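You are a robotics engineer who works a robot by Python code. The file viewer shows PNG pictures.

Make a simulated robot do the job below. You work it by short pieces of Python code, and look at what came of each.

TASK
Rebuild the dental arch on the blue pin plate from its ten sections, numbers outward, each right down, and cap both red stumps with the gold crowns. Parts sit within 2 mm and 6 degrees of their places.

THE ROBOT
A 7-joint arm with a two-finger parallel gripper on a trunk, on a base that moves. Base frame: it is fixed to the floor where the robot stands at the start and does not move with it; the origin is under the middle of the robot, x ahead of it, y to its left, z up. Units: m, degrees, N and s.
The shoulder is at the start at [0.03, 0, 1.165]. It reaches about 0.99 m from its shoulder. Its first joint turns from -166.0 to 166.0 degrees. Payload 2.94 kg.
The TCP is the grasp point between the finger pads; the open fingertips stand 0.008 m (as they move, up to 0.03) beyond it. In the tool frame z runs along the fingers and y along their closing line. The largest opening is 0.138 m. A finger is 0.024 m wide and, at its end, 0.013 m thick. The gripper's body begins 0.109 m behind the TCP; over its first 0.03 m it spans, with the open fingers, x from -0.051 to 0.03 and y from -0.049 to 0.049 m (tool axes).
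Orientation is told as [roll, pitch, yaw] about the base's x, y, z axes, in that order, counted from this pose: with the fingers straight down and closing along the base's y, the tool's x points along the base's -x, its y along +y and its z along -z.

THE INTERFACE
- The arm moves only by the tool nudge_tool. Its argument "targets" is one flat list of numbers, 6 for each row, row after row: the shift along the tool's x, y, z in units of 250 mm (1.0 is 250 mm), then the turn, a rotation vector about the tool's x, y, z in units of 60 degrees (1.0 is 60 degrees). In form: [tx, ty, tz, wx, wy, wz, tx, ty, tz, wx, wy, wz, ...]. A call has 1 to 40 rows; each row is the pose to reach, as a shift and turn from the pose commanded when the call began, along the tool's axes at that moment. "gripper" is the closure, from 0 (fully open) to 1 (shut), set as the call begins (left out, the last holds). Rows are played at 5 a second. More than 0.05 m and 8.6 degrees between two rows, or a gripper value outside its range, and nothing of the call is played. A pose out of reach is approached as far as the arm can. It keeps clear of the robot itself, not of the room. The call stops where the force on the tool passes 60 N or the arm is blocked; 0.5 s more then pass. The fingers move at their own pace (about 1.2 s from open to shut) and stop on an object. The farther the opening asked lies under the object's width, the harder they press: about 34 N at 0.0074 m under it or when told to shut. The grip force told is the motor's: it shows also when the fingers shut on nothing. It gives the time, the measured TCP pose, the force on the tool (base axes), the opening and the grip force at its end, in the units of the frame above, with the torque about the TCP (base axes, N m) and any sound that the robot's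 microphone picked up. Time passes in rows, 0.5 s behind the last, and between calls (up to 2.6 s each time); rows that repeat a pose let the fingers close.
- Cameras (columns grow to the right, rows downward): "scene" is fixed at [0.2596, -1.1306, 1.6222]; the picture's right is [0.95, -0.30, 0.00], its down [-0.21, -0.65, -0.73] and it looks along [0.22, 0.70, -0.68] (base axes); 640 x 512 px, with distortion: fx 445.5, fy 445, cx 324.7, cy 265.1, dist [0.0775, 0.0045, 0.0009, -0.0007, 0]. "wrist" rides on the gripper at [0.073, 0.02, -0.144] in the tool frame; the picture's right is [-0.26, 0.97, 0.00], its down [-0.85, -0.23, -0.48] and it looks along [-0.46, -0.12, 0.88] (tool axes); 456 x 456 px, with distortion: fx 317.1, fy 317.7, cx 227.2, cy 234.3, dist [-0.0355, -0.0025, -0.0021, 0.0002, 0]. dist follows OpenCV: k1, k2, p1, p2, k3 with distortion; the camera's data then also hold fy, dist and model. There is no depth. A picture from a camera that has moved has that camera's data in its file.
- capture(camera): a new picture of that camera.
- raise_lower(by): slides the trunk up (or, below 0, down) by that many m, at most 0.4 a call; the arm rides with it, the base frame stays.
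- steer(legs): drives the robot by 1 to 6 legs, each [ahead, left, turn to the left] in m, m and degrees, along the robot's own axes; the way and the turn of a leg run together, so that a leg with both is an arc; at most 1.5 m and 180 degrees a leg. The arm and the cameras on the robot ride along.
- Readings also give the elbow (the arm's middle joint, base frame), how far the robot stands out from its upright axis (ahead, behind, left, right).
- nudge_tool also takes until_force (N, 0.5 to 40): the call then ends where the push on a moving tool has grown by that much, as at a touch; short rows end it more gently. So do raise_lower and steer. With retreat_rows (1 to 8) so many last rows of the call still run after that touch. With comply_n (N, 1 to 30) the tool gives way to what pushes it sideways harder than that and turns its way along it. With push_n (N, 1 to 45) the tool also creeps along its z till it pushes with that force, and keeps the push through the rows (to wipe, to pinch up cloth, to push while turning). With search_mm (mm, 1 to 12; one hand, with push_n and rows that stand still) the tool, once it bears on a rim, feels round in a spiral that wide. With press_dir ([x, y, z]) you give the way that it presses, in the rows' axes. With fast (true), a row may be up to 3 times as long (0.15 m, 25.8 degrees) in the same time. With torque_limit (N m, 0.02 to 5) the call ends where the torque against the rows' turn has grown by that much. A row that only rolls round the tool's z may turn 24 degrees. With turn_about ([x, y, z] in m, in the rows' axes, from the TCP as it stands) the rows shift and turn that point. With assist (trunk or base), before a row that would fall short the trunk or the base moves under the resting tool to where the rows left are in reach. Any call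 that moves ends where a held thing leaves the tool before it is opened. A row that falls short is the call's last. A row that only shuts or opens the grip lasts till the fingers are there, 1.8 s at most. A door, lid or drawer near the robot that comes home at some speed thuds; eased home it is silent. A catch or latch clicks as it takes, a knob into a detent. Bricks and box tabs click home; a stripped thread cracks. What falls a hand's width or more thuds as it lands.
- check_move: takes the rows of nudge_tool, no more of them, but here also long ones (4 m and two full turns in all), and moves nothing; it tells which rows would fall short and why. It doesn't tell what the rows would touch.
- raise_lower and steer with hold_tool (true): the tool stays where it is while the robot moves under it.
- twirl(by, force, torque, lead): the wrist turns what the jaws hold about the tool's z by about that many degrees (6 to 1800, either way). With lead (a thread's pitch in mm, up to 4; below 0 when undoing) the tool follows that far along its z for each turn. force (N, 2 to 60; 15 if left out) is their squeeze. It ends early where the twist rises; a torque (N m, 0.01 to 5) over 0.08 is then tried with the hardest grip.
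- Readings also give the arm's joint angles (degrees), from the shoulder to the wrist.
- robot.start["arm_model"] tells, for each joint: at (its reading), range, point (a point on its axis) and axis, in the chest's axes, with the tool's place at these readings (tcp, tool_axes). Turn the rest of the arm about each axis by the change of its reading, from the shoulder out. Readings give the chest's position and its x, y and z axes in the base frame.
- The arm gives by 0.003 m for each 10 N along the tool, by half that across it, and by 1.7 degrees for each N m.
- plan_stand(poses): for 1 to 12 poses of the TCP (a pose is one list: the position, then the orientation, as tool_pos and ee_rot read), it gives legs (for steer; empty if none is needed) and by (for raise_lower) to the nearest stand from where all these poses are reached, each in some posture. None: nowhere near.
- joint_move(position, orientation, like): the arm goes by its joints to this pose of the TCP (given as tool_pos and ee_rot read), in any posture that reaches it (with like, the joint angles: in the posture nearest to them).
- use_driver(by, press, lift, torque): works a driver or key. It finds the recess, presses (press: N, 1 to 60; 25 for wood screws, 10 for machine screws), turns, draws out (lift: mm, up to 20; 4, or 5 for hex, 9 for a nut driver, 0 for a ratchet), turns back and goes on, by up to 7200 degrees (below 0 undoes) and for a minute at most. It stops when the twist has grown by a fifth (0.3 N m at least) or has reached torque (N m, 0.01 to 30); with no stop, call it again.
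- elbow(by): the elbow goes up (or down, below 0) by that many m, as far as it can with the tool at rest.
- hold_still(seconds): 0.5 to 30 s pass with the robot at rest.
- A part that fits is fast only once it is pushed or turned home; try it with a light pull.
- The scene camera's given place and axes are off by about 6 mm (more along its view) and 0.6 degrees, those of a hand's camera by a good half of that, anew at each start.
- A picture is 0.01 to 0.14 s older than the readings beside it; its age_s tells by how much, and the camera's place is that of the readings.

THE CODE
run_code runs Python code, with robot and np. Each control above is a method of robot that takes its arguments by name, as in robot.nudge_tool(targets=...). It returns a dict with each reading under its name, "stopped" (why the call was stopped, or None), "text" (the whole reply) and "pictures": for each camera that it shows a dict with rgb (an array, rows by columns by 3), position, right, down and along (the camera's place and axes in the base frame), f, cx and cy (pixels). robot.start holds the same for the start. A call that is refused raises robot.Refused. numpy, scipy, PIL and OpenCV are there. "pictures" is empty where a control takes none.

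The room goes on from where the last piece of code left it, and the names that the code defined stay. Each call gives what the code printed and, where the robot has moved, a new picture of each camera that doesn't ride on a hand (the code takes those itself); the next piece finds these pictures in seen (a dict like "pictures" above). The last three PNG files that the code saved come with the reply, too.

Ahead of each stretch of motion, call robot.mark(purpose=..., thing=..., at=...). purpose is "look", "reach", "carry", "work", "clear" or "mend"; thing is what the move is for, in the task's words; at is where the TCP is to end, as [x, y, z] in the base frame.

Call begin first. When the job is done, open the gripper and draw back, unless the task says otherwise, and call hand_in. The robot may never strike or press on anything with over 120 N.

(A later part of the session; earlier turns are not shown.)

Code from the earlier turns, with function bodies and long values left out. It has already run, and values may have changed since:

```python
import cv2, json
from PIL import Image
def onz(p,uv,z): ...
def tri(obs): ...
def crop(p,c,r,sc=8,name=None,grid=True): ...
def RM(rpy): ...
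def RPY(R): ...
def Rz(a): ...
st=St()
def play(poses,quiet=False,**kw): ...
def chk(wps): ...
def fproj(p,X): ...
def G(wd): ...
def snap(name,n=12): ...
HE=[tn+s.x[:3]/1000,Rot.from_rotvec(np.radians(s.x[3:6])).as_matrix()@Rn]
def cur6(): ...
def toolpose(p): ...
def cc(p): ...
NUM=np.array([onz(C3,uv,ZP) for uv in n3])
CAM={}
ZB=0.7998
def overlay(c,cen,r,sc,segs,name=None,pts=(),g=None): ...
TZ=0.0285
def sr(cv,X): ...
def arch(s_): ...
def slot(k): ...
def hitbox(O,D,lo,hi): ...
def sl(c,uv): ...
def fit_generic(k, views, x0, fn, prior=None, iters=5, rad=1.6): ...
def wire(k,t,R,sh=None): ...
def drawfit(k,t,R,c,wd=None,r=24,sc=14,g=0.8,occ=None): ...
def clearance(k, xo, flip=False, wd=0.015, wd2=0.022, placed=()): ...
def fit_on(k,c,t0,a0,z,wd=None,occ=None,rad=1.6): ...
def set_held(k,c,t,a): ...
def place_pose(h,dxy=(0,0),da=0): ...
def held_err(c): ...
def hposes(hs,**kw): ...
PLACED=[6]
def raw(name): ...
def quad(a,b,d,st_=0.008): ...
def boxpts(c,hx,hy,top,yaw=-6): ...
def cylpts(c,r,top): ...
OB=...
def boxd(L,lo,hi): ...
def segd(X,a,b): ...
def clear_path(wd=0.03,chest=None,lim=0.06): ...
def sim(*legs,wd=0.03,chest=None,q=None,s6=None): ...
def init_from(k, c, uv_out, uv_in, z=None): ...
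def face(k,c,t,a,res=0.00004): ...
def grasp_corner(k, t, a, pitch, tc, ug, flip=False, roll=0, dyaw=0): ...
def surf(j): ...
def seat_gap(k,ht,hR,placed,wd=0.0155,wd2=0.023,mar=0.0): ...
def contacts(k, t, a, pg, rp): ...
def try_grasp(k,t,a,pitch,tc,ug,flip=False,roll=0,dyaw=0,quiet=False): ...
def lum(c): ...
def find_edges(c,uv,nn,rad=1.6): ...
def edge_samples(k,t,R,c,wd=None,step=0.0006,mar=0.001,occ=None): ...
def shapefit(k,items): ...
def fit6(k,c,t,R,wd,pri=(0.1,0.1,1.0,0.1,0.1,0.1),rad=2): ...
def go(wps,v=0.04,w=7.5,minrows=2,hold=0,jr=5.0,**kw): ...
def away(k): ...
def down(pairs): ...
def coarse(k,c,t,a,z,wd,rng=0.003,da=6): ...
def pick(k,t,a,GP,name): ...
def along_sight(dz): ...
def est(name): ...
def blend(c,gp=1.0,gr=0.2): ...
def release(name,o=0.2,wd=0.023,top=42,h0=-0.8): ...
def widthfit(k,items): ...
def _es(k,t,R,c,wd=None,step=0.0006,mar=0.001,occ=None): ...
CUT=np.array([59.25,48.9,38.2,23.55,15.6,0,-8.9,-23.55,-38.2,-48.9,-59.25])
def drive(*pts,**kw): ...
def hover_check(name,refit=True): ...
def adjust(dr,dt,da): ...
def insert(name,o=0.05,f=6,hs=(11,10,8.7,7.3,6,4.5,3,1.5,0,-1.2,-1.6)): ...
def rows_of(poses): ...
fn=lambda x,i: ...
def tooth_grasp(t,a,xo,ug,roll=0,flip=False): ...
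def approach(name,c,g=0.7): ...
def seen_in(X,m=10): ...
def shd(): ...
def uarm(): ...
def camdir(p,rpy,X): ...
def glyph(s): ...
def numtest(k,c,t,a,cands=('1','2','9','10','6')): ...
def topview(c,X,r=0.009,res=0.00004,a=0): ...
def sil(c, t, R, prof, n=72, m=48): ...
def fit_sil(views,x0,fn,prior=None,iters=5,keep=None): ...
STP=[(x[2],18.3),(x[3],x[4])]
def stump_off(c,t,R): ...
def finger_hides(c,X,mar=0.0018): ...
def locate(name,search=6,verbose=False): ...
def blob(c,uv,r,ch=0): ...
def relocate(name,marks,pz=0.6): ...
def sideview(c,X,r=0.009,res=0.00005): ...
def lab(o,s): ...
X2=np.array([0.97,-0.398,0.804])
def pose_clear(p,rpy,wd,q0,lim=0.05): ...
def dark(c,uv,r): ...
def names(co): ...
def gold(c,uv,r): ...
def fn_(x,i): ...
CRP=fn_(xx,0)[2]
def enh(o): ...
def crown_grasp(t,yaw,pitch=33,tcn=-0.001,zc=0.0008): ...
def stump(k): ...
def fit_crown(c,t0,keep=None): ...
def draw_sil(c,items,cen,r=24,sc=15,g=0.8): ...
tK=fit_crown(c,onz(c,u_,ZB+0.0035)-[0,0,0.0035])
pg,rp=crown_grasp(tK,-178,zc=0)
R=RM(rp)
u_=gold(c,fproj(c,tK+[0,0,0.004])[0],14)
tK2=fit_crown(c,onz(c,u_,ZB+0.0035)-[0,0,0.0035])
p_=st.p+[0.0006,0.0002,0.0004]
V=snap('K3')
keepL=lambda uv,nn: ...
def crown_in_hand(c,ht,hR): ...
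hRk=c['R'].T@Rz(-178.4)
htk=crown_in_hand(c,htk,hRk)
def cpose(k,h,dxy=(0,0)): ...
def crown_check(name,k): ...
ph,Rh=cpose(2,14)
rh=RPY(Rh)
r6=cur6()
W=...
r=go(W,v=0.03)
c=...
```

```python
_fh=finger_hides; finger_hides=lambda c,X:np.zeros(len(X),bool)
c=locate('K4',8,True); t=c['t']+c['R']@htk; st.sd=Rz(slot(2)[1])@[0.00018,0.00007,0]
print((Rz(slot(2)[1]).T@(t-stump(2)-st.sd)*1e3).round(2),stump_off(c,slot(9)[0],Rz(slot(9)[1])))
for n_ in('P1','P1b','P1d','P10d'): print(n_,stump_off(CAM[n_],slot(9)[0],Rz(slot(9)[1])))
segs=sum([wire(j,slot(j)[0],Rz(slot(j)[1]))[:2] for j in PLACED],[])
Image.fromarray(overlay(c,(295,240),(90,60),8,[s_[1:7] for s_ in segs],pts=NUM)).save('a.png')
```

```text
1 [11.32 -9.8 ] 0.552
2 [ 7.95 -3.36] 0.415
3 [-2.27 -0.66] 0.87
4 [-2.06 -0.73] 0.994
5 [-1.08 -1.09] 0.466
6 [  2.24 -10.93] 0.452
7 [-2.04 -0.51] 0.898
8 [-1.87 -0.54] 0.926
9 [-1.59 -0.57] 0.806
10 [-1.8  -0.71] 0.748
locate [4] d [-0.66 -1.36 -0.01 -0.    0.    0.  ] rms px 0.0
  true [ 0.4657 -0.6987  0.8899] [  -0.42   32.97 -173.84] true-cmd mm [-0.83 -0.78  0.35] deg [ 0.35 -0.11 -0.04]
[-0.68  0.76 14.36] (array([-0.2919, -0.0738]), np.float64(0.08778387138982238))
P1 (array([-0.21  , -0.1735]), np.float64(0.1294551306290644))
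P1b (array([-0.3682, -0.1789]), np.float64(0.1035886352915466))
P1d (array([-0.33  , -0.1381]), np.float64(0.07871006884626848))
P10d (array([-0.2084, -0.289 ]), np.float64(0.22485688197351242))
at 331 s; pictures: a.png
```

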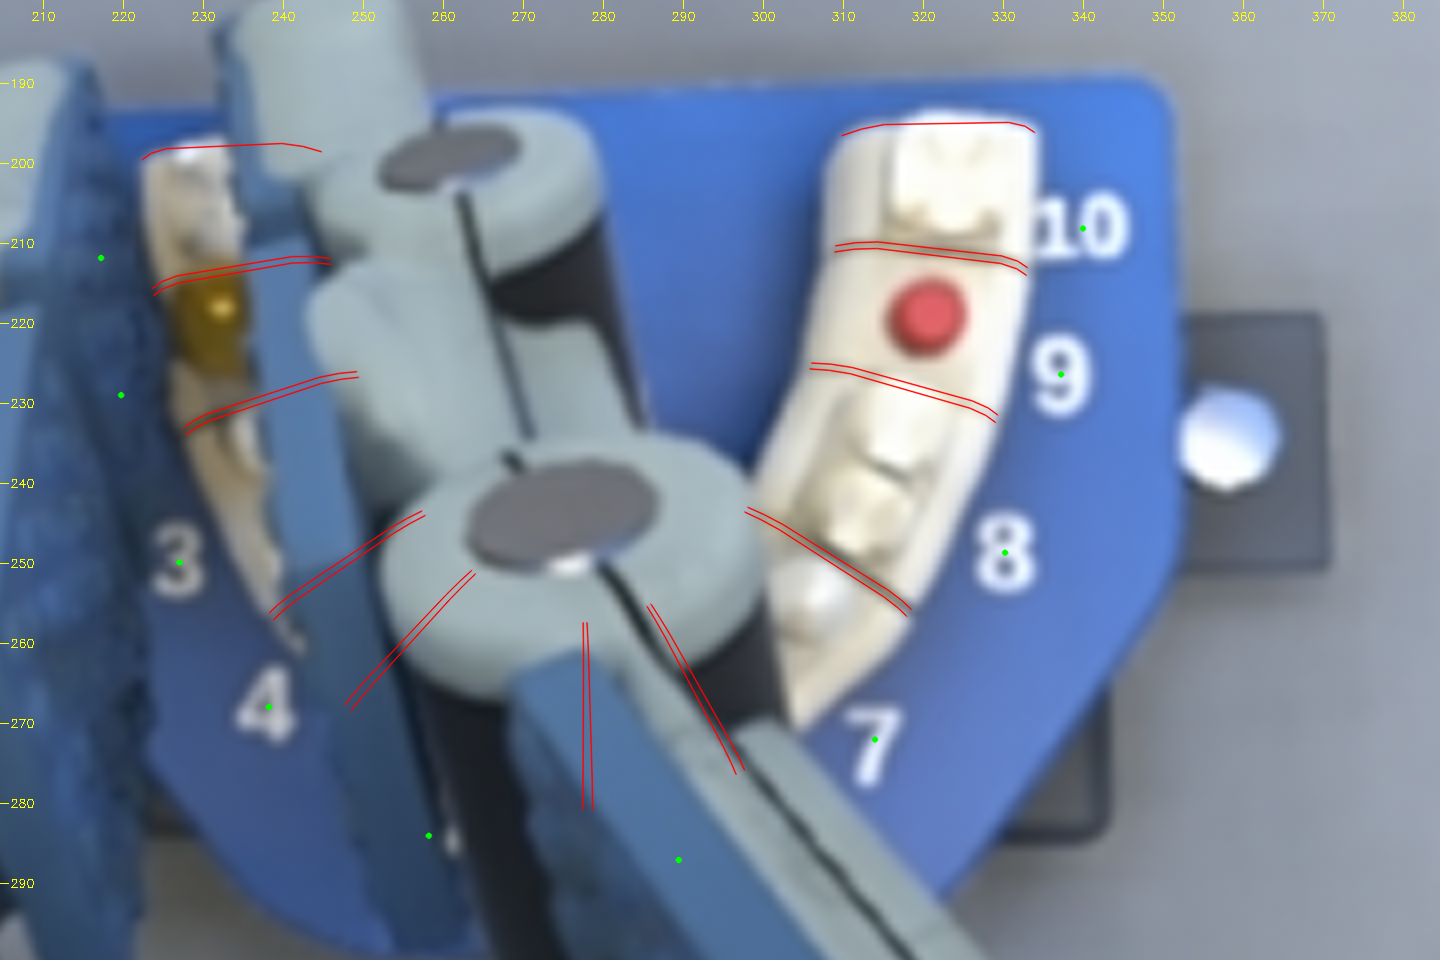

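```python
AL=np.array([arch(s_)[0][:2] for s_ in np.linspace(CUT[0],CUT[10],240)])
def finger_hides(c,X):
    P=X+(c['position']-X)*((0.0137)/(c['position'][2]-X[:,2]))[:,None]
    hid=np.linalg.norm(P[:,None,:2]-AL[None],axis=2).min(1)<0.0088
    t,R=st.tp; wd=st.wdp; L=(X-t)@R; o=HE[0]
    for z in np.linspace(-0.03,TZ,24):
        P=o+(L-o)*((z-o[2])/(L[:,2]-o[2]))[:,None]; ay=np.abs(P[:,1]); hid|=(np.abs(P[:,0])<0.0125)&(ay>wd/2-0.0004)&(ay<wd/2+0.013)&(z>-0.02)
    return hid
c=locate('K4',8,True)
blend(c,0.8,0.3); r=play([cpose(2,h) for h in(12.8,10.8,9.2,8.3,8)],until_force=3)
c=crown_check('K5',2)
```

```text
4 [-2.05 -0.75] 0.996
5 [-1.07 -1.04] 0.437
6 [ 3.62 -8.58] 0.474
7 [-2.17 -0.8 ] 0.978
8 [-2.14 -0.72] 0.989
9 [-2.12 -0.73] 0.993
10 [-2.08 -0.77] 0.976
locate [4, 7, 8, 9, 10] d [-0.68 -1.34 -0.16  0.    0.01  0.03] rms px 0.03
  true [ 0.4657 -0.6986  0.8898] [  -0.42   32.97 -173.82] true-cmd mm [-0.85 -0.75  0.19] deg [ 0.36 -0.11 -0.02]
t 332.4 stop None pos [0.4675, -0.6985, 0.8841] rot [-0.4, 33.0, -173.7] F [-0.5, 0.1, 0.1] T [0.02, -0.02, -0.01] w 0.0092 gf 15.8 q [43.3, 54.8, -35.7, 121.4, 91.5, 60.4, 17.5] base [0.2279, -0.3249, -6.3] chest [0.2286, -0.3263, 1.2261]
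   > joints allow a turn about the tool's z of: [150.0, -190.0]
   > stops so far: 2
   meas-cmd mm [ 1.1 -0.8  0.5]
locate [4, 7, 8, 9, 10] d [-1.45 -0.36 -0.54  0.01  0.   -0.04] rms px 0.03
  true [ 0.4657 -0.6987  0.8838] [  -0.41   32.94 -173.78] true-cmd mm [-0.77 -0.97  0.2 ] deg [ 0.35 -0.08  0.02]
crown vs stump (out,tang,up) mm [-0.7   0.81  8.22]
in-hand shift [-0.04  0.12] 0.4
at 332 s; pictures: scene, a.png
```

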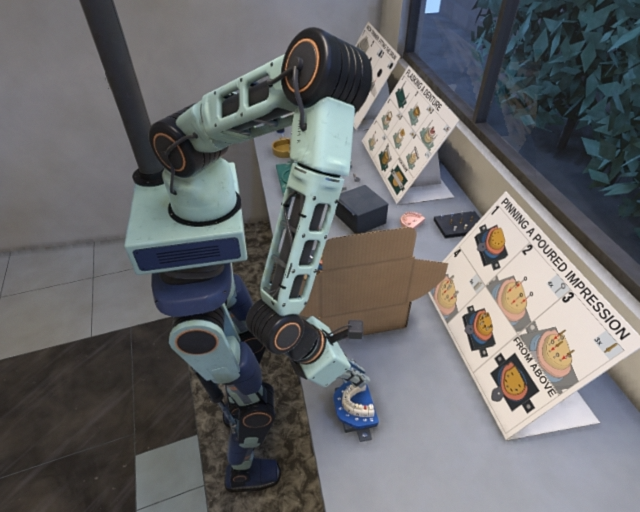

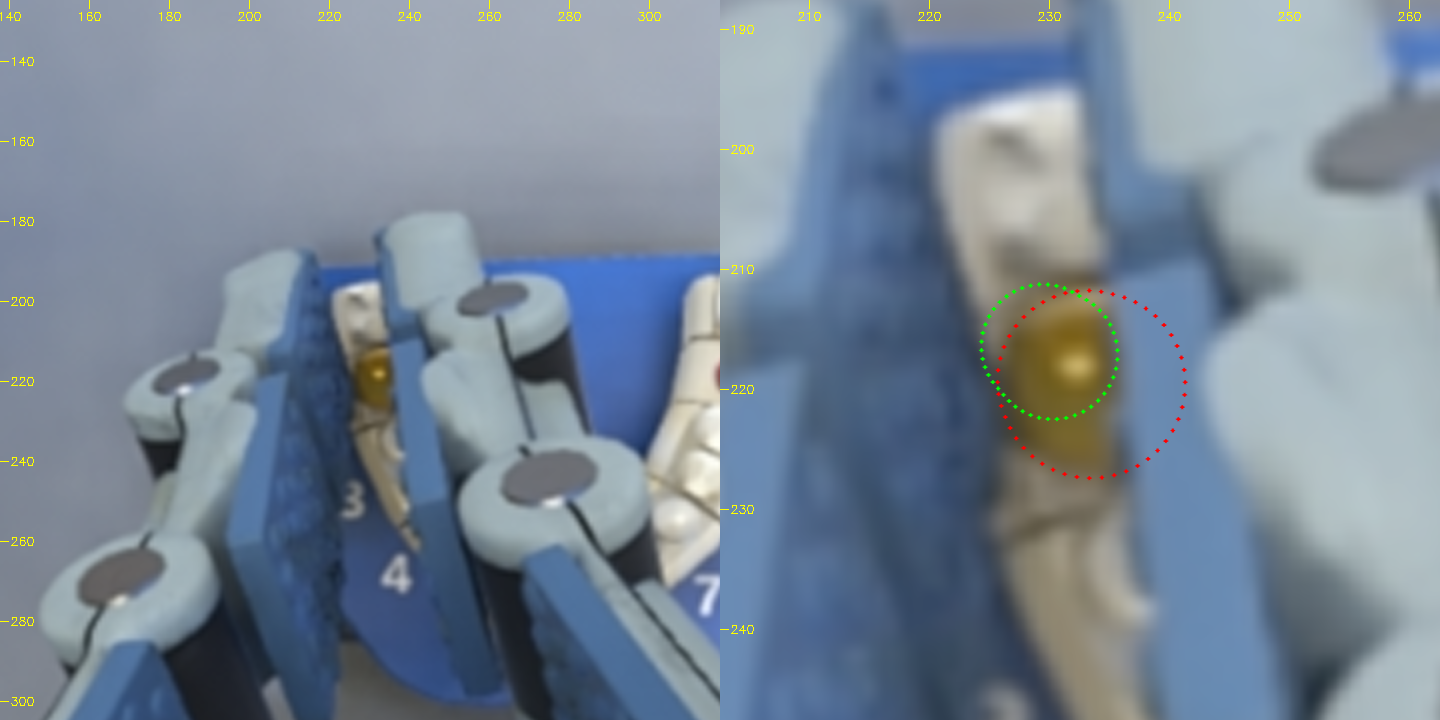

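```python
blend(c,0.9,0.0); r=play([cpose(2,h) for h in(7.4,6.4,5.7,5.5)],until_force=3)
c=crown_check('K6',2)
```

```text
t 333.4 stop None pos [0.4678, -0.6974, 0.8822] rot [-0.4, 33.0, -173.7] F [-0.4, -0.5, -0.2] T [0.01, 0.02, -0.01] w 0.0092 gf 16.3 q [43.3, 55.0, -35.4, 121.3, 91.8, 60.3, 17.4] base [0.2279, -0.325, -6.3] chest [0.2285, -0.3262, 1.2261]
   > joints allow a turn about the tool's z of: [150.0, -190.0]
   > stops so far: 2
   meas-cmd mm [1.4 0.3 1.1]
locate [4, 7, 8, 9, 10] d [-1.65 -0.34 -0.9   0.01 -0.   -0.01] rms px 0.05
  true [ 0.4669 -0.6983  0.8816] [  -0.41   32.97 -173.76] true-cmd mm [ 0.47 -0.55  0.54] deg [ 0.35 -0.11  0.04]
crown vs stump (out,tang,up) mm [-0.41 -0.48  6.06]
in-hand shift [-0.01 -0.13] 0.2
at 333 s; pictures: scene, a.png
```

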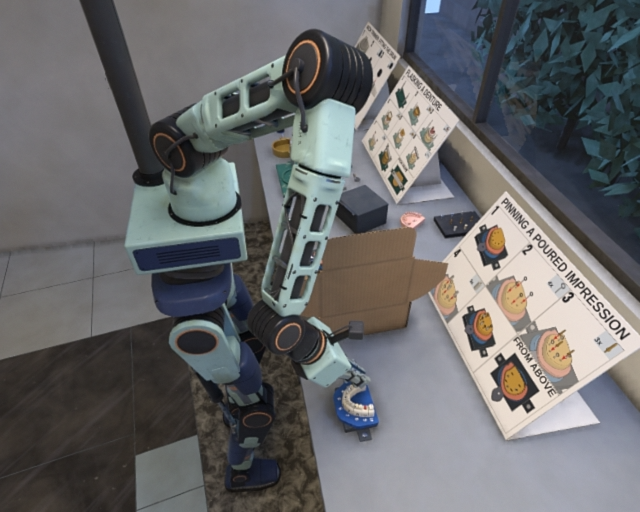

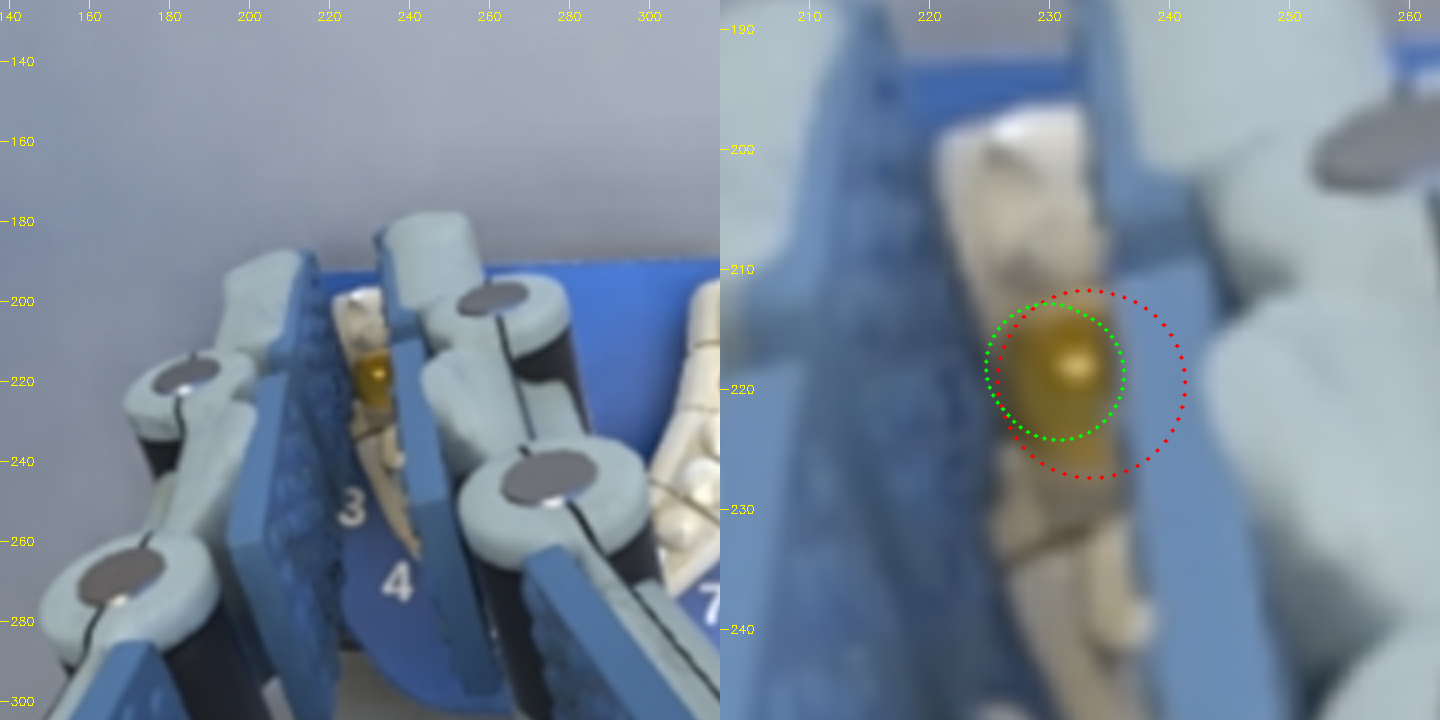

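```python
blend(c,0.7,0.0); r=play([cpose(2,h) for h in(5.4,4.7,4,3.2,2.3,1.4,0.6,0,-0.6,-1.0,-1.2)],until_force=3)
c=crown_check('K7',2)
```

```text
t 336.4 stop stopped in row 11: the force on the tool changed by as much as was asked; the commanded pose now lies on the row's line, as far along as the tool got pos [0.4668, -0.6972, 0.8753] rot [-0.4, 33.0, -173.7] F [0.3, -0.6, 0.0] T [0.0, -0.02, 0.01] w 0.0092 gf 16.2 q [43.6, 55.9, -34.9, 121.2, 92.6, 60.1, 16.6] base [0.2279, -0.3249, -6.3] chest [0.2285, -0.3262, 1.226]
   > joints allow a turn about the tool's z of: [150.0, -190.0]
   > stops so far: 2
   > stopped in row 11: the force on the tool changed by as much as was asked; the commanded pose now lies on the row's line, as far along as the tool got
   meas-cmd mm [0. 0. 0.]
locate [4, 7, 8, 9, 10] d [-0.82 -0.49 -0.04 -0.    0.   -0.02] rms px 0.03
  true [ 0.4665 -0.6974  0.8751] [  -0.36   32.96 -173.74] true-cmd mm [-0.34 -0.24 -0.24] deg [-0.04  0.03 -0.07]
crown vs stump (out,tang,up) mm [ 0.44 -0.15 -0.49]
in-hand shift [ 0.06 -0.06] 0.27
at 336 s; pictures: scene, a.png
```

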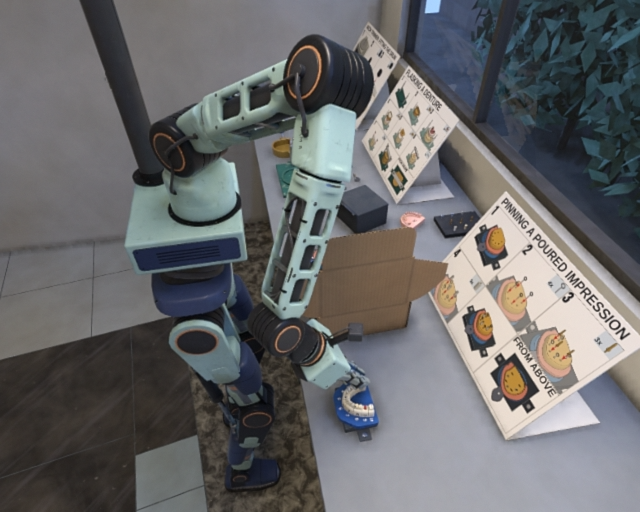

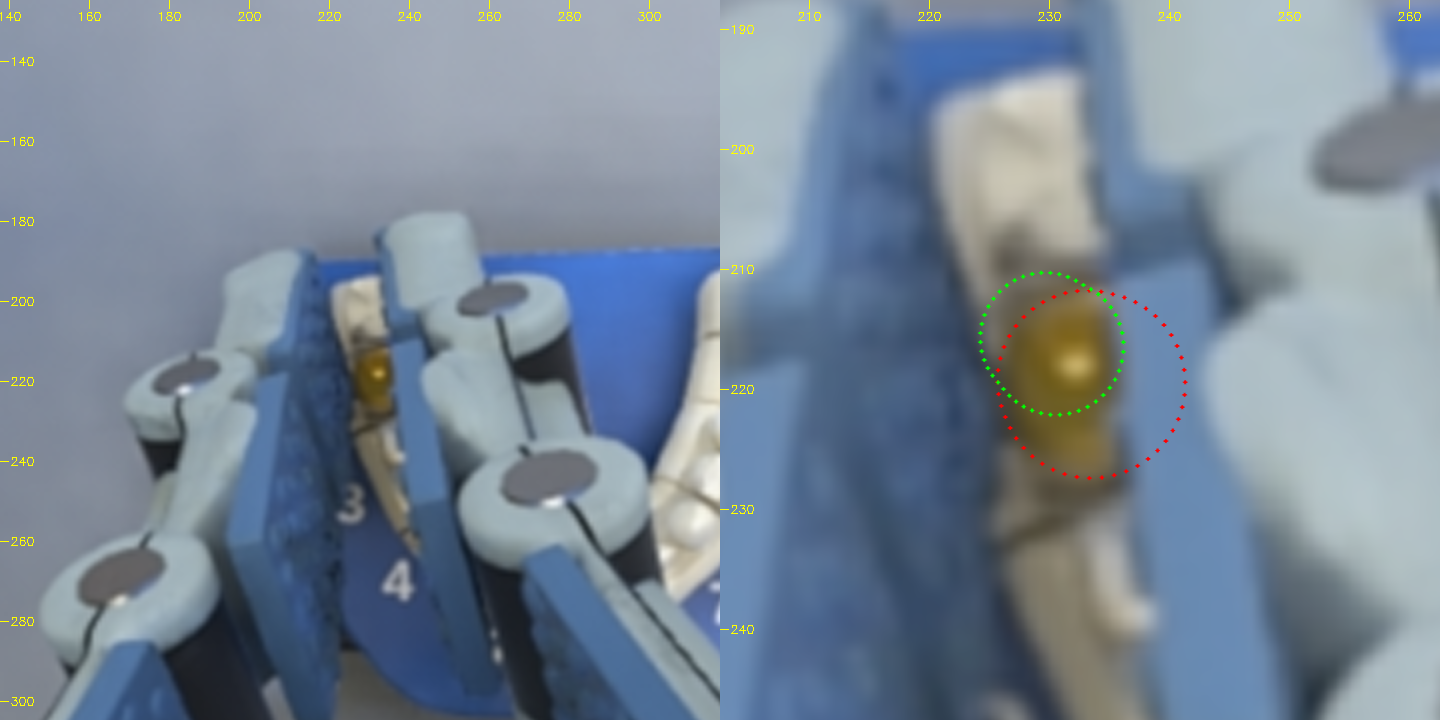

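```python
def crown_release(name,k):
    p0,R0_=st.p.copy(),st.R.copy(); robot.mark(purpose='clear',thing='gold crown',at=(p0+[0,0,0.035]).tolist())
    play([(p0+[0,0,h/1000],R0_) for h in(0,0,0.3,3,11,23,35)],gripper=G(0.019))
    snap(name); c=locate(name); blend(c,0.6)
    t=fit_crown(c,stump(k)+st.sd); print('crown vs stump',(Rz(slot(k)[1]).T@(t-stump(k)-st.sd)*1e3).round(2))
    Image.fromarray(np.hstack([crop(c,(250,225),120,3),draw_sil(c,[(stump(k)+st.sd,np.eye(3),CRP,(255,0,0))],fproj(c,t)[0],30,12)])).save('a.png'); return c
blend(c,1,1); c=crown_release('K8',2)
```

```text
t 338.5 stop None pos [0.467, -0.6963, 0.9108] rot [-0.4, 32.8, -173.9] F [0.8, 0.2, -0.1] T [-0.01, 0.01, 0.02] w 0.0195 gf 0.0 q [42.1, 50.6, -37.3, 123.0, 88.2, 60.2, 20.3] base [0.2279, -0.3249, -6.3] chest [0.2286, -0.3264, 1.2261]
   > joints allow a turn about the tool's z of: [150.0, -190.0]
   > stops so far: 2
   meas-cmd mm [0.5 1.1 0.7]
locate [1, 2, 3, 4, 8, 9, 10] d [-1.13 -1.21 -0.3  -0.   -0.01  0.04] rms px 0.05
  true [ 0.4662 -0.6972  0.9098] [  -0.43   32.83 -173.79] true-cmd mm [-0.24  0.28 -0.25] deg [ 0.04  0.14 -0.01]
crown [ 0.4725 -0.6967  0.8445] 0.29
crown vs stump [ 0.37 -0.14  0.  ]
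at 339 s; pictures: scene, a.png
```

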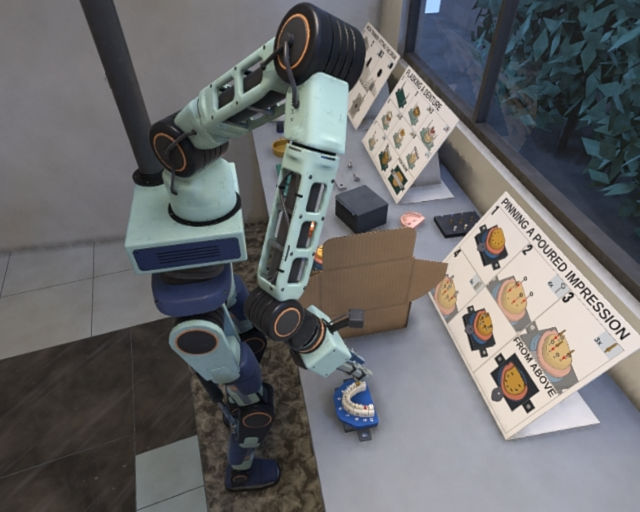

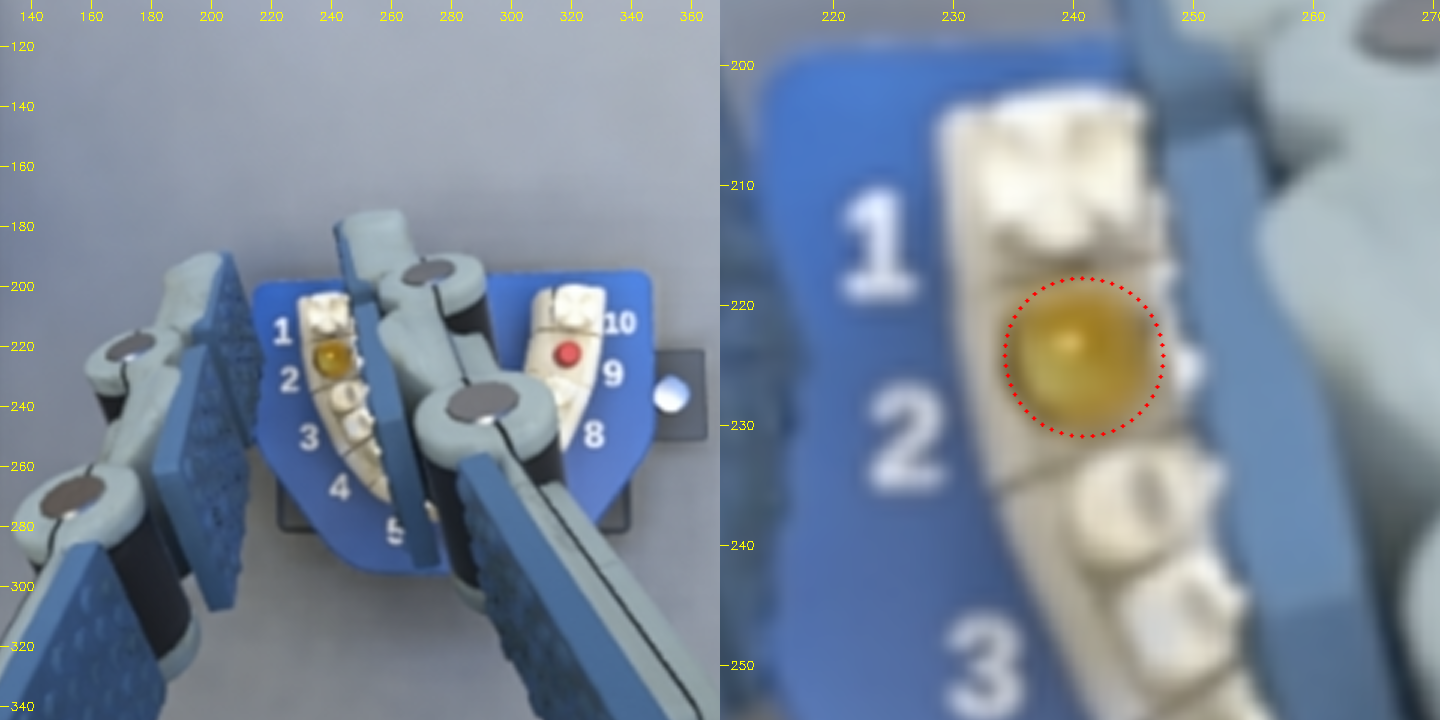

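```python
obs=[(CAM[n_],gold(CAM[n_],fproj(CAM[n_],X2)[0],5)) for n_ in('V1','W1')]; X2,res=tri(obs); print(X2,res,[onz(c_,u_,0.804) for c_,u_ in obs])
Image.fromarray(np.hstack([crop(CAM[n_],fproj(CAM[n_],np.array([0.935,-0.405,0.81]))[0],30,8) for n_ in('V1','W1','E0')])).save('a.png')
Image.fromarray(np.hstack([crop(CAM[n_],fproj(CAM[n_],np.array([0.9,-0.42,0.85]))[0],80,3) for n_ in('V1','W1','E0')])).save('b.png')
P=OB['poster1']
for z in(0.81,0.9,0.95,1.0,1.05): m=np.abs(P[:,2]-z)<0.012; print(P[m][P[m][:,1].argmax()].round(3))
P=OB['wall']; m=np.abs(P[:,1]+0.4)<0.02; print(P[m][::12].round(3))
```

```text
[ 0.9726 -0.3993  0.8009] [array([-0.1,  0. ]), array([ 0.1, -0. ])] [array([ 0.9707, -0.3982,  0.804 ]), array([ 0.9686, -0.3983,  0.804 ])]
[ 0.753 -0.45   0.803]
[ 0.803 -0.455  0.893]
[ 0.83  -0.458  0.941]
[ 0.857 -0.461  0.989]
[ 0.888 -0.465  1.044]
[[ 1.036 -0.412  0.8  ]
 [ 1.036 -0.412  0.979]
 [ 1.036 -0.412  1.157]
 [ 1.036 -0.412  1.336]
 [ 1.037 -0.397  0.8  ]
 [ 1.037 -0.397  0.979]
 [ 1.037 -0.397  1.157]
 [ 1.037 -0.397  1.336]
 [ 1.039 -0.383  0.8  ]
 [ 1.039 -0.383  0.979]
 [ 1.039 -0.383  1.157]
 [ 1.039 -0.383  1.336]]
at 339 s; pictures: a.png, b.png
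```

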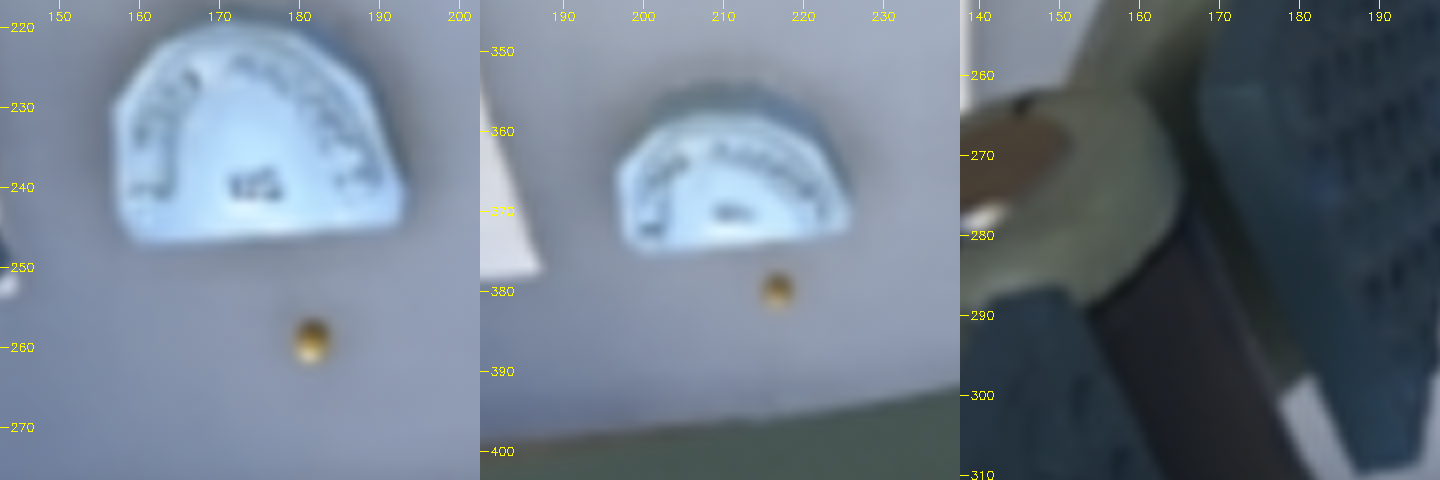

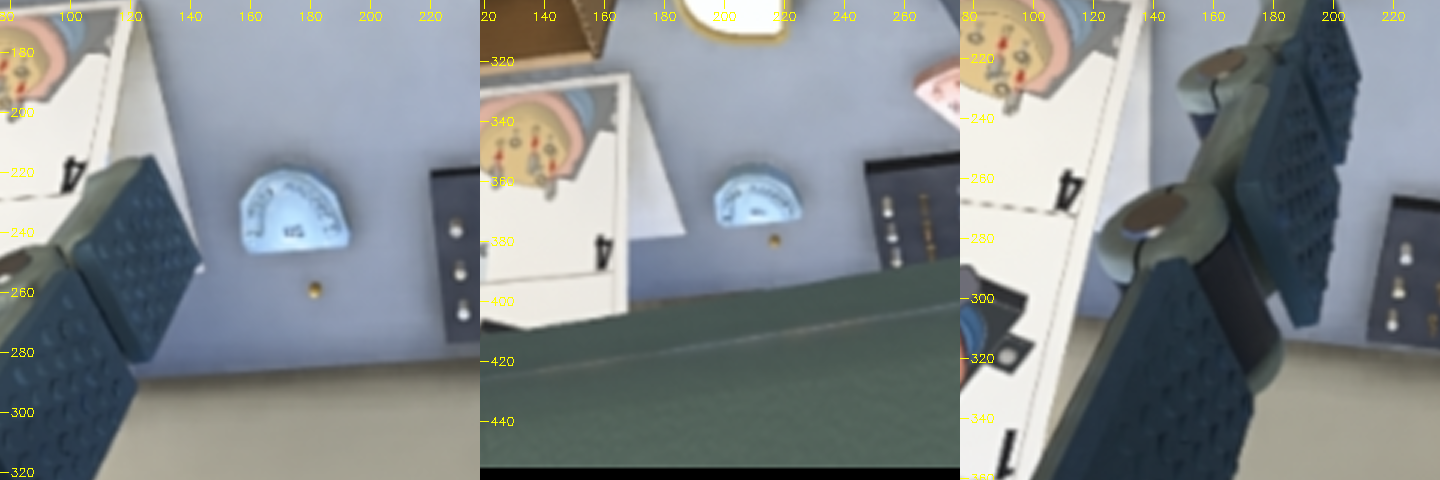

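```python
for a_,b_ in(((192.7,244.5),(226,372.5)),((159,247),(198.3,375.3)),((174.5,239.8),(211.3,370.2)),((160.8,240.3),(201,372.3))): print(tri([(CAM['V1'],a_),(CAM['W1'],b_)]),onz(CAM['V1'],a_,0.822))
print('wall foot',onz(CAM['V1'],(180,285),0.8))
tK=np.array([0.9707,-0.3983,ZB])
for yaw in(-180,-195,-210,-225):
    for pit in(28,33):
        pg,rp=crown_grasp(tK,yaw,pit); print(yaw,pit,end=''); pose_clear(pg,rp,0.02,[0,60,-10,90,10,0,150],0.07)
pg,rp=crown_grasp(tK,-205,32)
W=[((0.478,-0.715,0.99),(0,28,-175)),((0.55,-0.70,1.16),(0,18,-180)),((0.67,-0.55,1.235),(0,12,-188)),((0.82,-0.38,1.15),(0,18,-200)),((0.925,-0.378,0.98),(0,29,-205)),(pg+[-0.003,0.002,0.07],rp),(pg+[0,0,0.035],rp)]
sim(W,[(pg,rp)],wd=0.02); sim(W,wd=0.02); print(st.Q[::15].round(),uarm()); chk(W)
```

```text
(array([ 0.9355, -0.3644,  0.813 ]), [array([ 0.1, -0. ]), array([-0.1,  0. ])]) [ 0.9305 -0.3624  0.822 ]
(array([ 0.9292, -0.4342,  0.8116]), [array([-0.5,  0.1]), array([ 0.4, -0.1])]) [ 0.9237 -0.4293  0.822 ]
(array([ 0.9188, -0.3978,  0.8119]), [array([ 0., -0.]), array([-0.,  0.])]) [ 0.9137 -0.3948  0.822 ]
(array([ 0.9112, -0.4221,  0.8191]), [array([ 0.2, -0. ]), array([-0.1,  0. ])]) [ 0.9098 -0.4214  0.822 ]
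wall foot [ 1.0375 -0.4201  0.8   ]
-180 28   q [  1.  68.   0.  74.  17.  10. 157.]   clear: {'bluecast': (0.008, 'finger', 149), 'wall': (0.032, 'cam', 0), 'pinblock': (0.06, 'finger', 0), 'poster1': (0.011, 'body', 0)}
-180 33   q [  5.  67.   6.  80.  15.   0. 155.]   clear: {'bluecast': (0.005, 'finger', 0), 'wall': (0.045, 'tip', 149), 'pinblock': (0.06, 'finger', 149), 'poster1': (0.01, 'body', 0)}
-195 28   q [-12.  69. -16.  74.  30.  12. 171.]   clear: {'bluecast': (0.007, 'finger', 149), 'wall': (0.037, 'cam', 0), 'pinblock': (0.052, 'finger', 0), 'poster1': (0.039, 'body', 149)}
-195 33   q [-11.  68. -11.  79.  29.   1. 169.]   clear: {'bluecast': (0.004, 'finger', 0), 'wall': (0.043, 'tip', 0), 'pinblock': (0.051, 'finger', 149), 'poster1': (0.038, 'cam', 0)}
-210 28   q [-25.  76. -34.  70.  43.  20. 187.]   clear: {'bluecast': (0.003, 'tip', 0), 'wall': (0.037, 'cam', 0), 'pinblock': (0.048, 'finger', 0), 'poster1': (0.051, 'cam', 149)}
-210 33   q [-27.  75. -33.  75.  45.  12. 186.]   clear: {'bluecast': (0.001, 'tip', 0), 'wall': (0.039, 'tip', 0), 'pinblock': (0.045, 'finger', 0), 'poster1': (0.047, 'cam', 0)}
-225 28   q [-34.  86. -54.  63.  55.  35. 206.]   clear: {'bluecast': (0.001, 'tip', 0), 'wall': (0.035, 'tip', 149), 'pinblock': (0.047, 'finger', 0), 'poster1': (0.05, 'cam', 0)}
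-225 33   q [-40.  90. -61.  67.  63.  32. 204.]   clear: {'bluecast': (0.0, 'tip', 0), 'wall': (0.036, 'tip', 149), 'pinblock': (0.044, 'finger', 149), 'poster1': (0.052, 'cam', 0)}
36 rows q [-33.  74. -45.  79.  76.  21. 156.] margin [109.  44.  66.  24.  76.  49.   9.] elbow [ 0.59 -0.19  1.3 ] err 0.0001
   clear: {'poster1': (0.041, 'cam', 148), 'wall': (0.04, 'tip', 148), 'bluecast': (0.021, 'tip', 149)}
4 rows q [-31.  78. -42.  77.  78.  18. 155.] margin [131.  40. 102.  68.  86.  94.  16.] elbow [ 0.59 -0.2   1.28] err 0.0001
   clear: {'bluecast': (0.002, 'finger', 149), 'wall': (0.04, 'tip', 0), 'poster1': (0.041, 'cam', 0), 'pinblock': (0.047, 'finger', 148)}
36 rows q [-33.  74. -45.  79.  76.  21. 156.] margin [109.  44.  66.  24.  76.  49.   9.] elbow [ 0.59 -0.19  1.3 ] err 0.0001
   clear: {'poster1': (0.041, 'cam', 148), 'wall': (0.04, 'tip', 148), 'bluecast': (0.021, 'tip', 149)}
[[ 42.  51. -37. 123.  88.  60.  20.]
 [ 29.  36. -48. 121.  71.  57.  44.]
 [ 10.  25. -61. 115.  51.  59.  75.]
 [ -7.  22. -69. 107.  40.  63.  98.]
 [-32.  19. -79. 104.  30.  66. 124.]
 [-47.  24. -81. 102.  32.  65. 141.]
 [-55.  32. -78. 102.  39.  60. 156.]
 [-52.  42. -71.  98.  48.  54. 163.]
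 [-46.  53. -62.  95.  59.  41. 163.]
 [-40.  64. -52.  88.  69.  28. 160.]] {'lid': np.float64(0.181), 'poster1': np.float64(0.431), 'poster2': np.float64(0.424)}
36 rows
every row is in reach
at 339 s; pictures: scene
```

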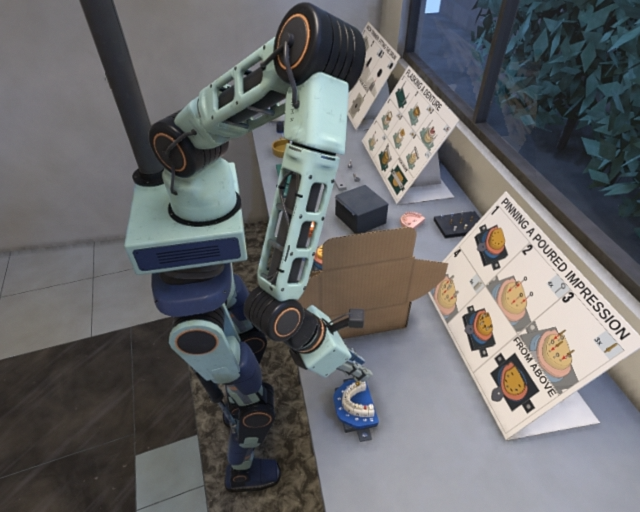

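```python
g_=np.array([(x_,y_) for x_ in np.arange(0.875,0.9371,0.004) for y_ in np.arange(-0.436,-0.36,0.004)]); OB['bluecast']=np.c_[g_,np.where(g_[:,0]<0.926,0.823,0.814)]
pg,rp=crown_grasp(tK,-195,32)
W=[((0.478,-0.715,0.99),(0,28,-175)),((0.55,-0.70,1.16),(0,18,-177)),((0.67,-0.55,1.235),(0,12,-182)),((0.82,-0.375,1.15),(0,18,-190)),((0.925,-0.378,0.98),(0,29,-195)),(pg+[-0.003,0.002,0.065],rp),(pg+[0,0,0.03],rp)]
sim(W,[(pg,rp)],wd=0.02); sim(W,wd=0.02); chk(W)
robot.mark(purpose='reach',thing='gold crown',at=pg.tolist())
r=go(W)
V=snap('L1'); c=est('L1')
u_=gold(c,fproj(c,tK+[0,0,0.004])[0],16); tK=fit_crown(c,onz(c,u_,ZB+0.0035)-[0,0,0.0035])
Image.fromarray(np.hstack([cv2.resize(V['rgb'],(720,720),interpolation=cv2.INTER_CUBIC),draw_sil(c,[(tK,np.eye(3),CRP,(255,0,0))],u_)])).save('a.png')
o_=topview(c,tK+[0,0,0.0065],0.00675,0.00003); Image.fromarray(np.hstack([o_,np.dstack([enh(o_)]*3)])).save('b.png')
```

```text
36 rows q [-25.  69. -34.  81.  83.  16. 130.] margin [111.  49.  70.  24.  76.  48.  19.] elbow [ 0.59 -0.24  1.33] err 0.0001
   clear: {'poster1': (0.034, 'cam', 148), 'wall': (0.043, 'tip', 149), 'bluecast': (0.033, 'tip', 149)}
4 rows q [-23.  72. -31.  79.  87.  14. 126.] margin [139.  46. 113.  66.  77.  99.  42.] elbow [ 0.6  -0.25  1.31] err 0.0001
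   clear: {'bluecast': (0.015, 'finger', 149), 'wall': (0.043, 'tip', 0), 'poster1': (0.034, 'cam', 0), 'pinblock': (0.051, 'finger', 144)}
36 rows q [-25.  69. -34.  81.  83.  16. 130.] margin [111.  49.  70.  24.  76.  48.  19.] elbow [ 0.59 -0.24  1.33] err 0.0001
   clear: {'poster1': (0.034, 'cam', 148), 'wall': (0.043, 'tip', 149), 'bluecast': (0.033, 'tip', 149)}
36 rows
every row is in reach
t 346.1 stop None pos [0.9636, -0.396, 0.8592] rot [0.2, 31.9, 165.1] F [-0.1, 0.4, -0.5] T [-0.05, 0.0, 0.0] w 0.0195 gf 0.0 q [-24.7, 69.3, -33.4, 81.3, 83.1, 16.3, 130.2] base [0.2279, -0.325, -6.3] chest [0.228, -0.3268, 1.2254]
   > joints allow a turn about the tool's z of: [40.0, -360.0]
   > stops so far: 2
   meas-cmd mm [-1.2  0.7 -1.8]
dz read -1.49 gain 0.88 dxy [-0.7  0.8] drot [-0.11  0.14 -0.05]
crown [ 0.9704 -0.398   0.7998] 0.47
at 346 s; pictures: scene, a.png, b.png
```

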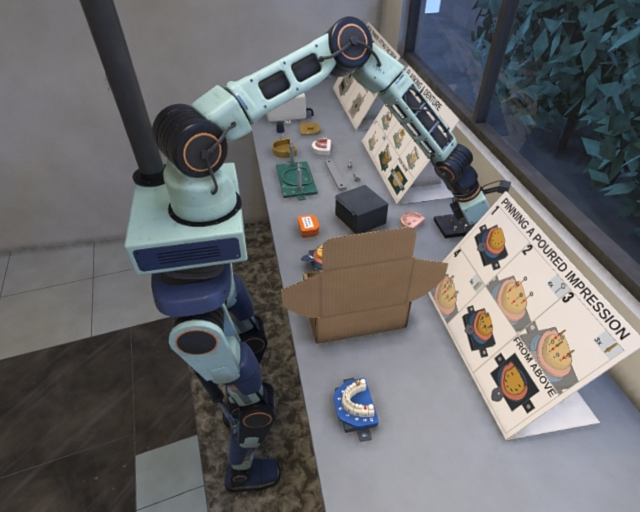

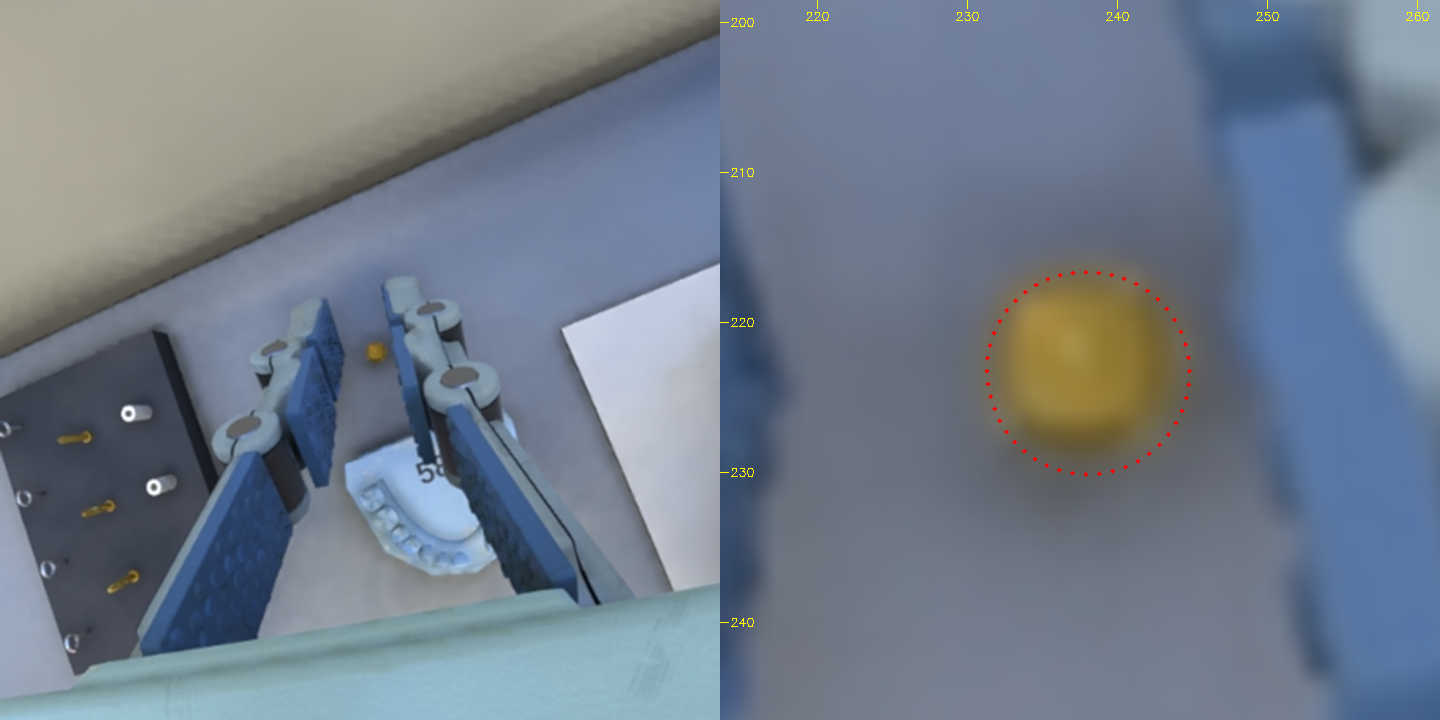

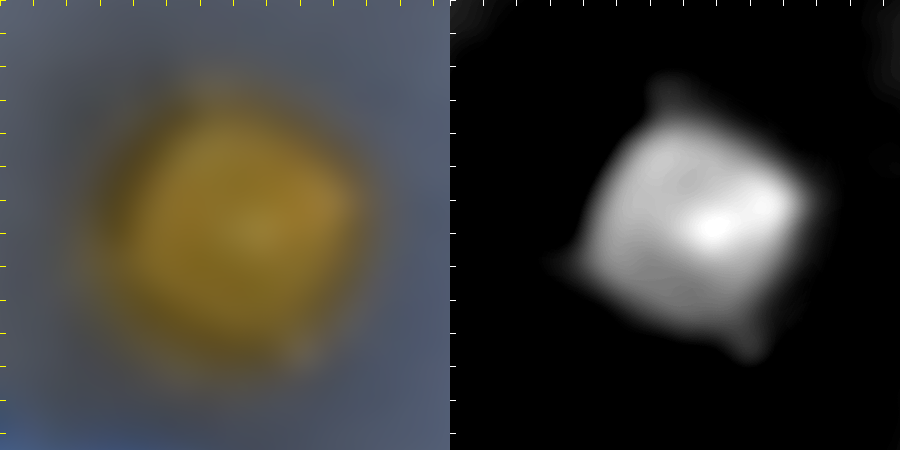

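```python
u_=gold(c,u_,12); tK=onz(c,u_,ZB+0.0045)-[0,0,0.0045]; print(u_,tK)
pg,rp=crown_grasp(tK,-206,32,tcn=-0.0014,zc=0); sim([(pg+[0,0,0.008],rp),(pg,rp)],wd=0.02)
r=play([(crown_grasp(tK,y_,32,tcn=-0.0014,zc=h/1000)[0],RM((0,32,y_))) for h,y_ in((27,-196.5),(23,-200),(18.5,-203.5),(14,-205.5),(9.5,-206),(5.5,-206),(3,-206),(1.8,-206),(1,-206),(0.3,-206),(-0.4,-206),(-1.1,-206),(-1.8,-206),(-2.4,-206))],until_force=3)
st.yaw=-206; V=snap('L2'); print(toolpose(V)[0]-pg)
if r['stopped']: st.p,st.R=toolpose(V); st.last=st.p.copy()
c=est('L2'); u_=gold(c,fproj(c,tK+[0,0,0.004])[0],13); tK2=fit_crown(c,onz(c,u_,ZB+0.0035)-[0,0,0.0035])
print('corner vs crown',(Rz(-26).T@(c['t']+c['R']@[-0.0118,0,TZ]-tK2)*1e3).round(2),(Rz(-26).T@(c['t']+c['R']@[-0.0118,0,TZ]-onz(c,u_,ZB+0.0045))*1e3).round(2))
Image.fromarray(draw_sil(c,[(tK2,np.eye(3),CRP,(255,0,0))],u_,32,12)).save('a.png')
```

```text
[237.7627 222.6489] [ 0.9707 -0.3982  0.7998]
9 rows q [-32.  78. -43.  76.  77.  19. 158.] margin [132.  40. 103.  66.  81.  96.  14.] elbow [ 0.59 -0.2   1.27] err 0.0001
   clear: {'bluecast': (0.011, 'finger', 148), 'wall': (0.04, 'tip', 76), 'poster1': (0.035, 'cam', 0), 'pinblock': (0.046, 'finger', 148)}
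t 349.4 stop stopped in row 14: the force on the tool changed by as much as was asked; the commanded pose now lies on the row's line, as far along as the tool got pos [0.9648, -0.3933, 0.8313] rot [0.4, 32.0, 154.3] F [0.0, 0.7, -0.1] T [-0.05, -0.02, 0.02] w 0.0195 gf 0.1 q [-31.9, 78.0, -43.1, 76.6, 76.0, 18.5, 158.2] base [0.2279, -0.325, -6.3] chest [0.228, -0.3268, 1.2254]
   > joints allow a turn about the tool's z of: [10.0, -360.0]
   > stops so far: 2
   > stopped in row 14: the force on the tool changed by as much as was asked; the commanded pose now lies on the row's line, as far along as the tool got
   meas-cmd mm [0. 0. 0.]
[0.0005 0.0018 0.0014]
dz read 0.0 gain 0.48 dxy [0. 0.] drot [0. 0. 0.]
crown [ 0.9706 -0.3974  0.7998] 0.23
corner vs crown [-1.28  1.11  1.39] [-1.24  1.13 -3.11]
at 349 s; pictures: scene, a.png
```

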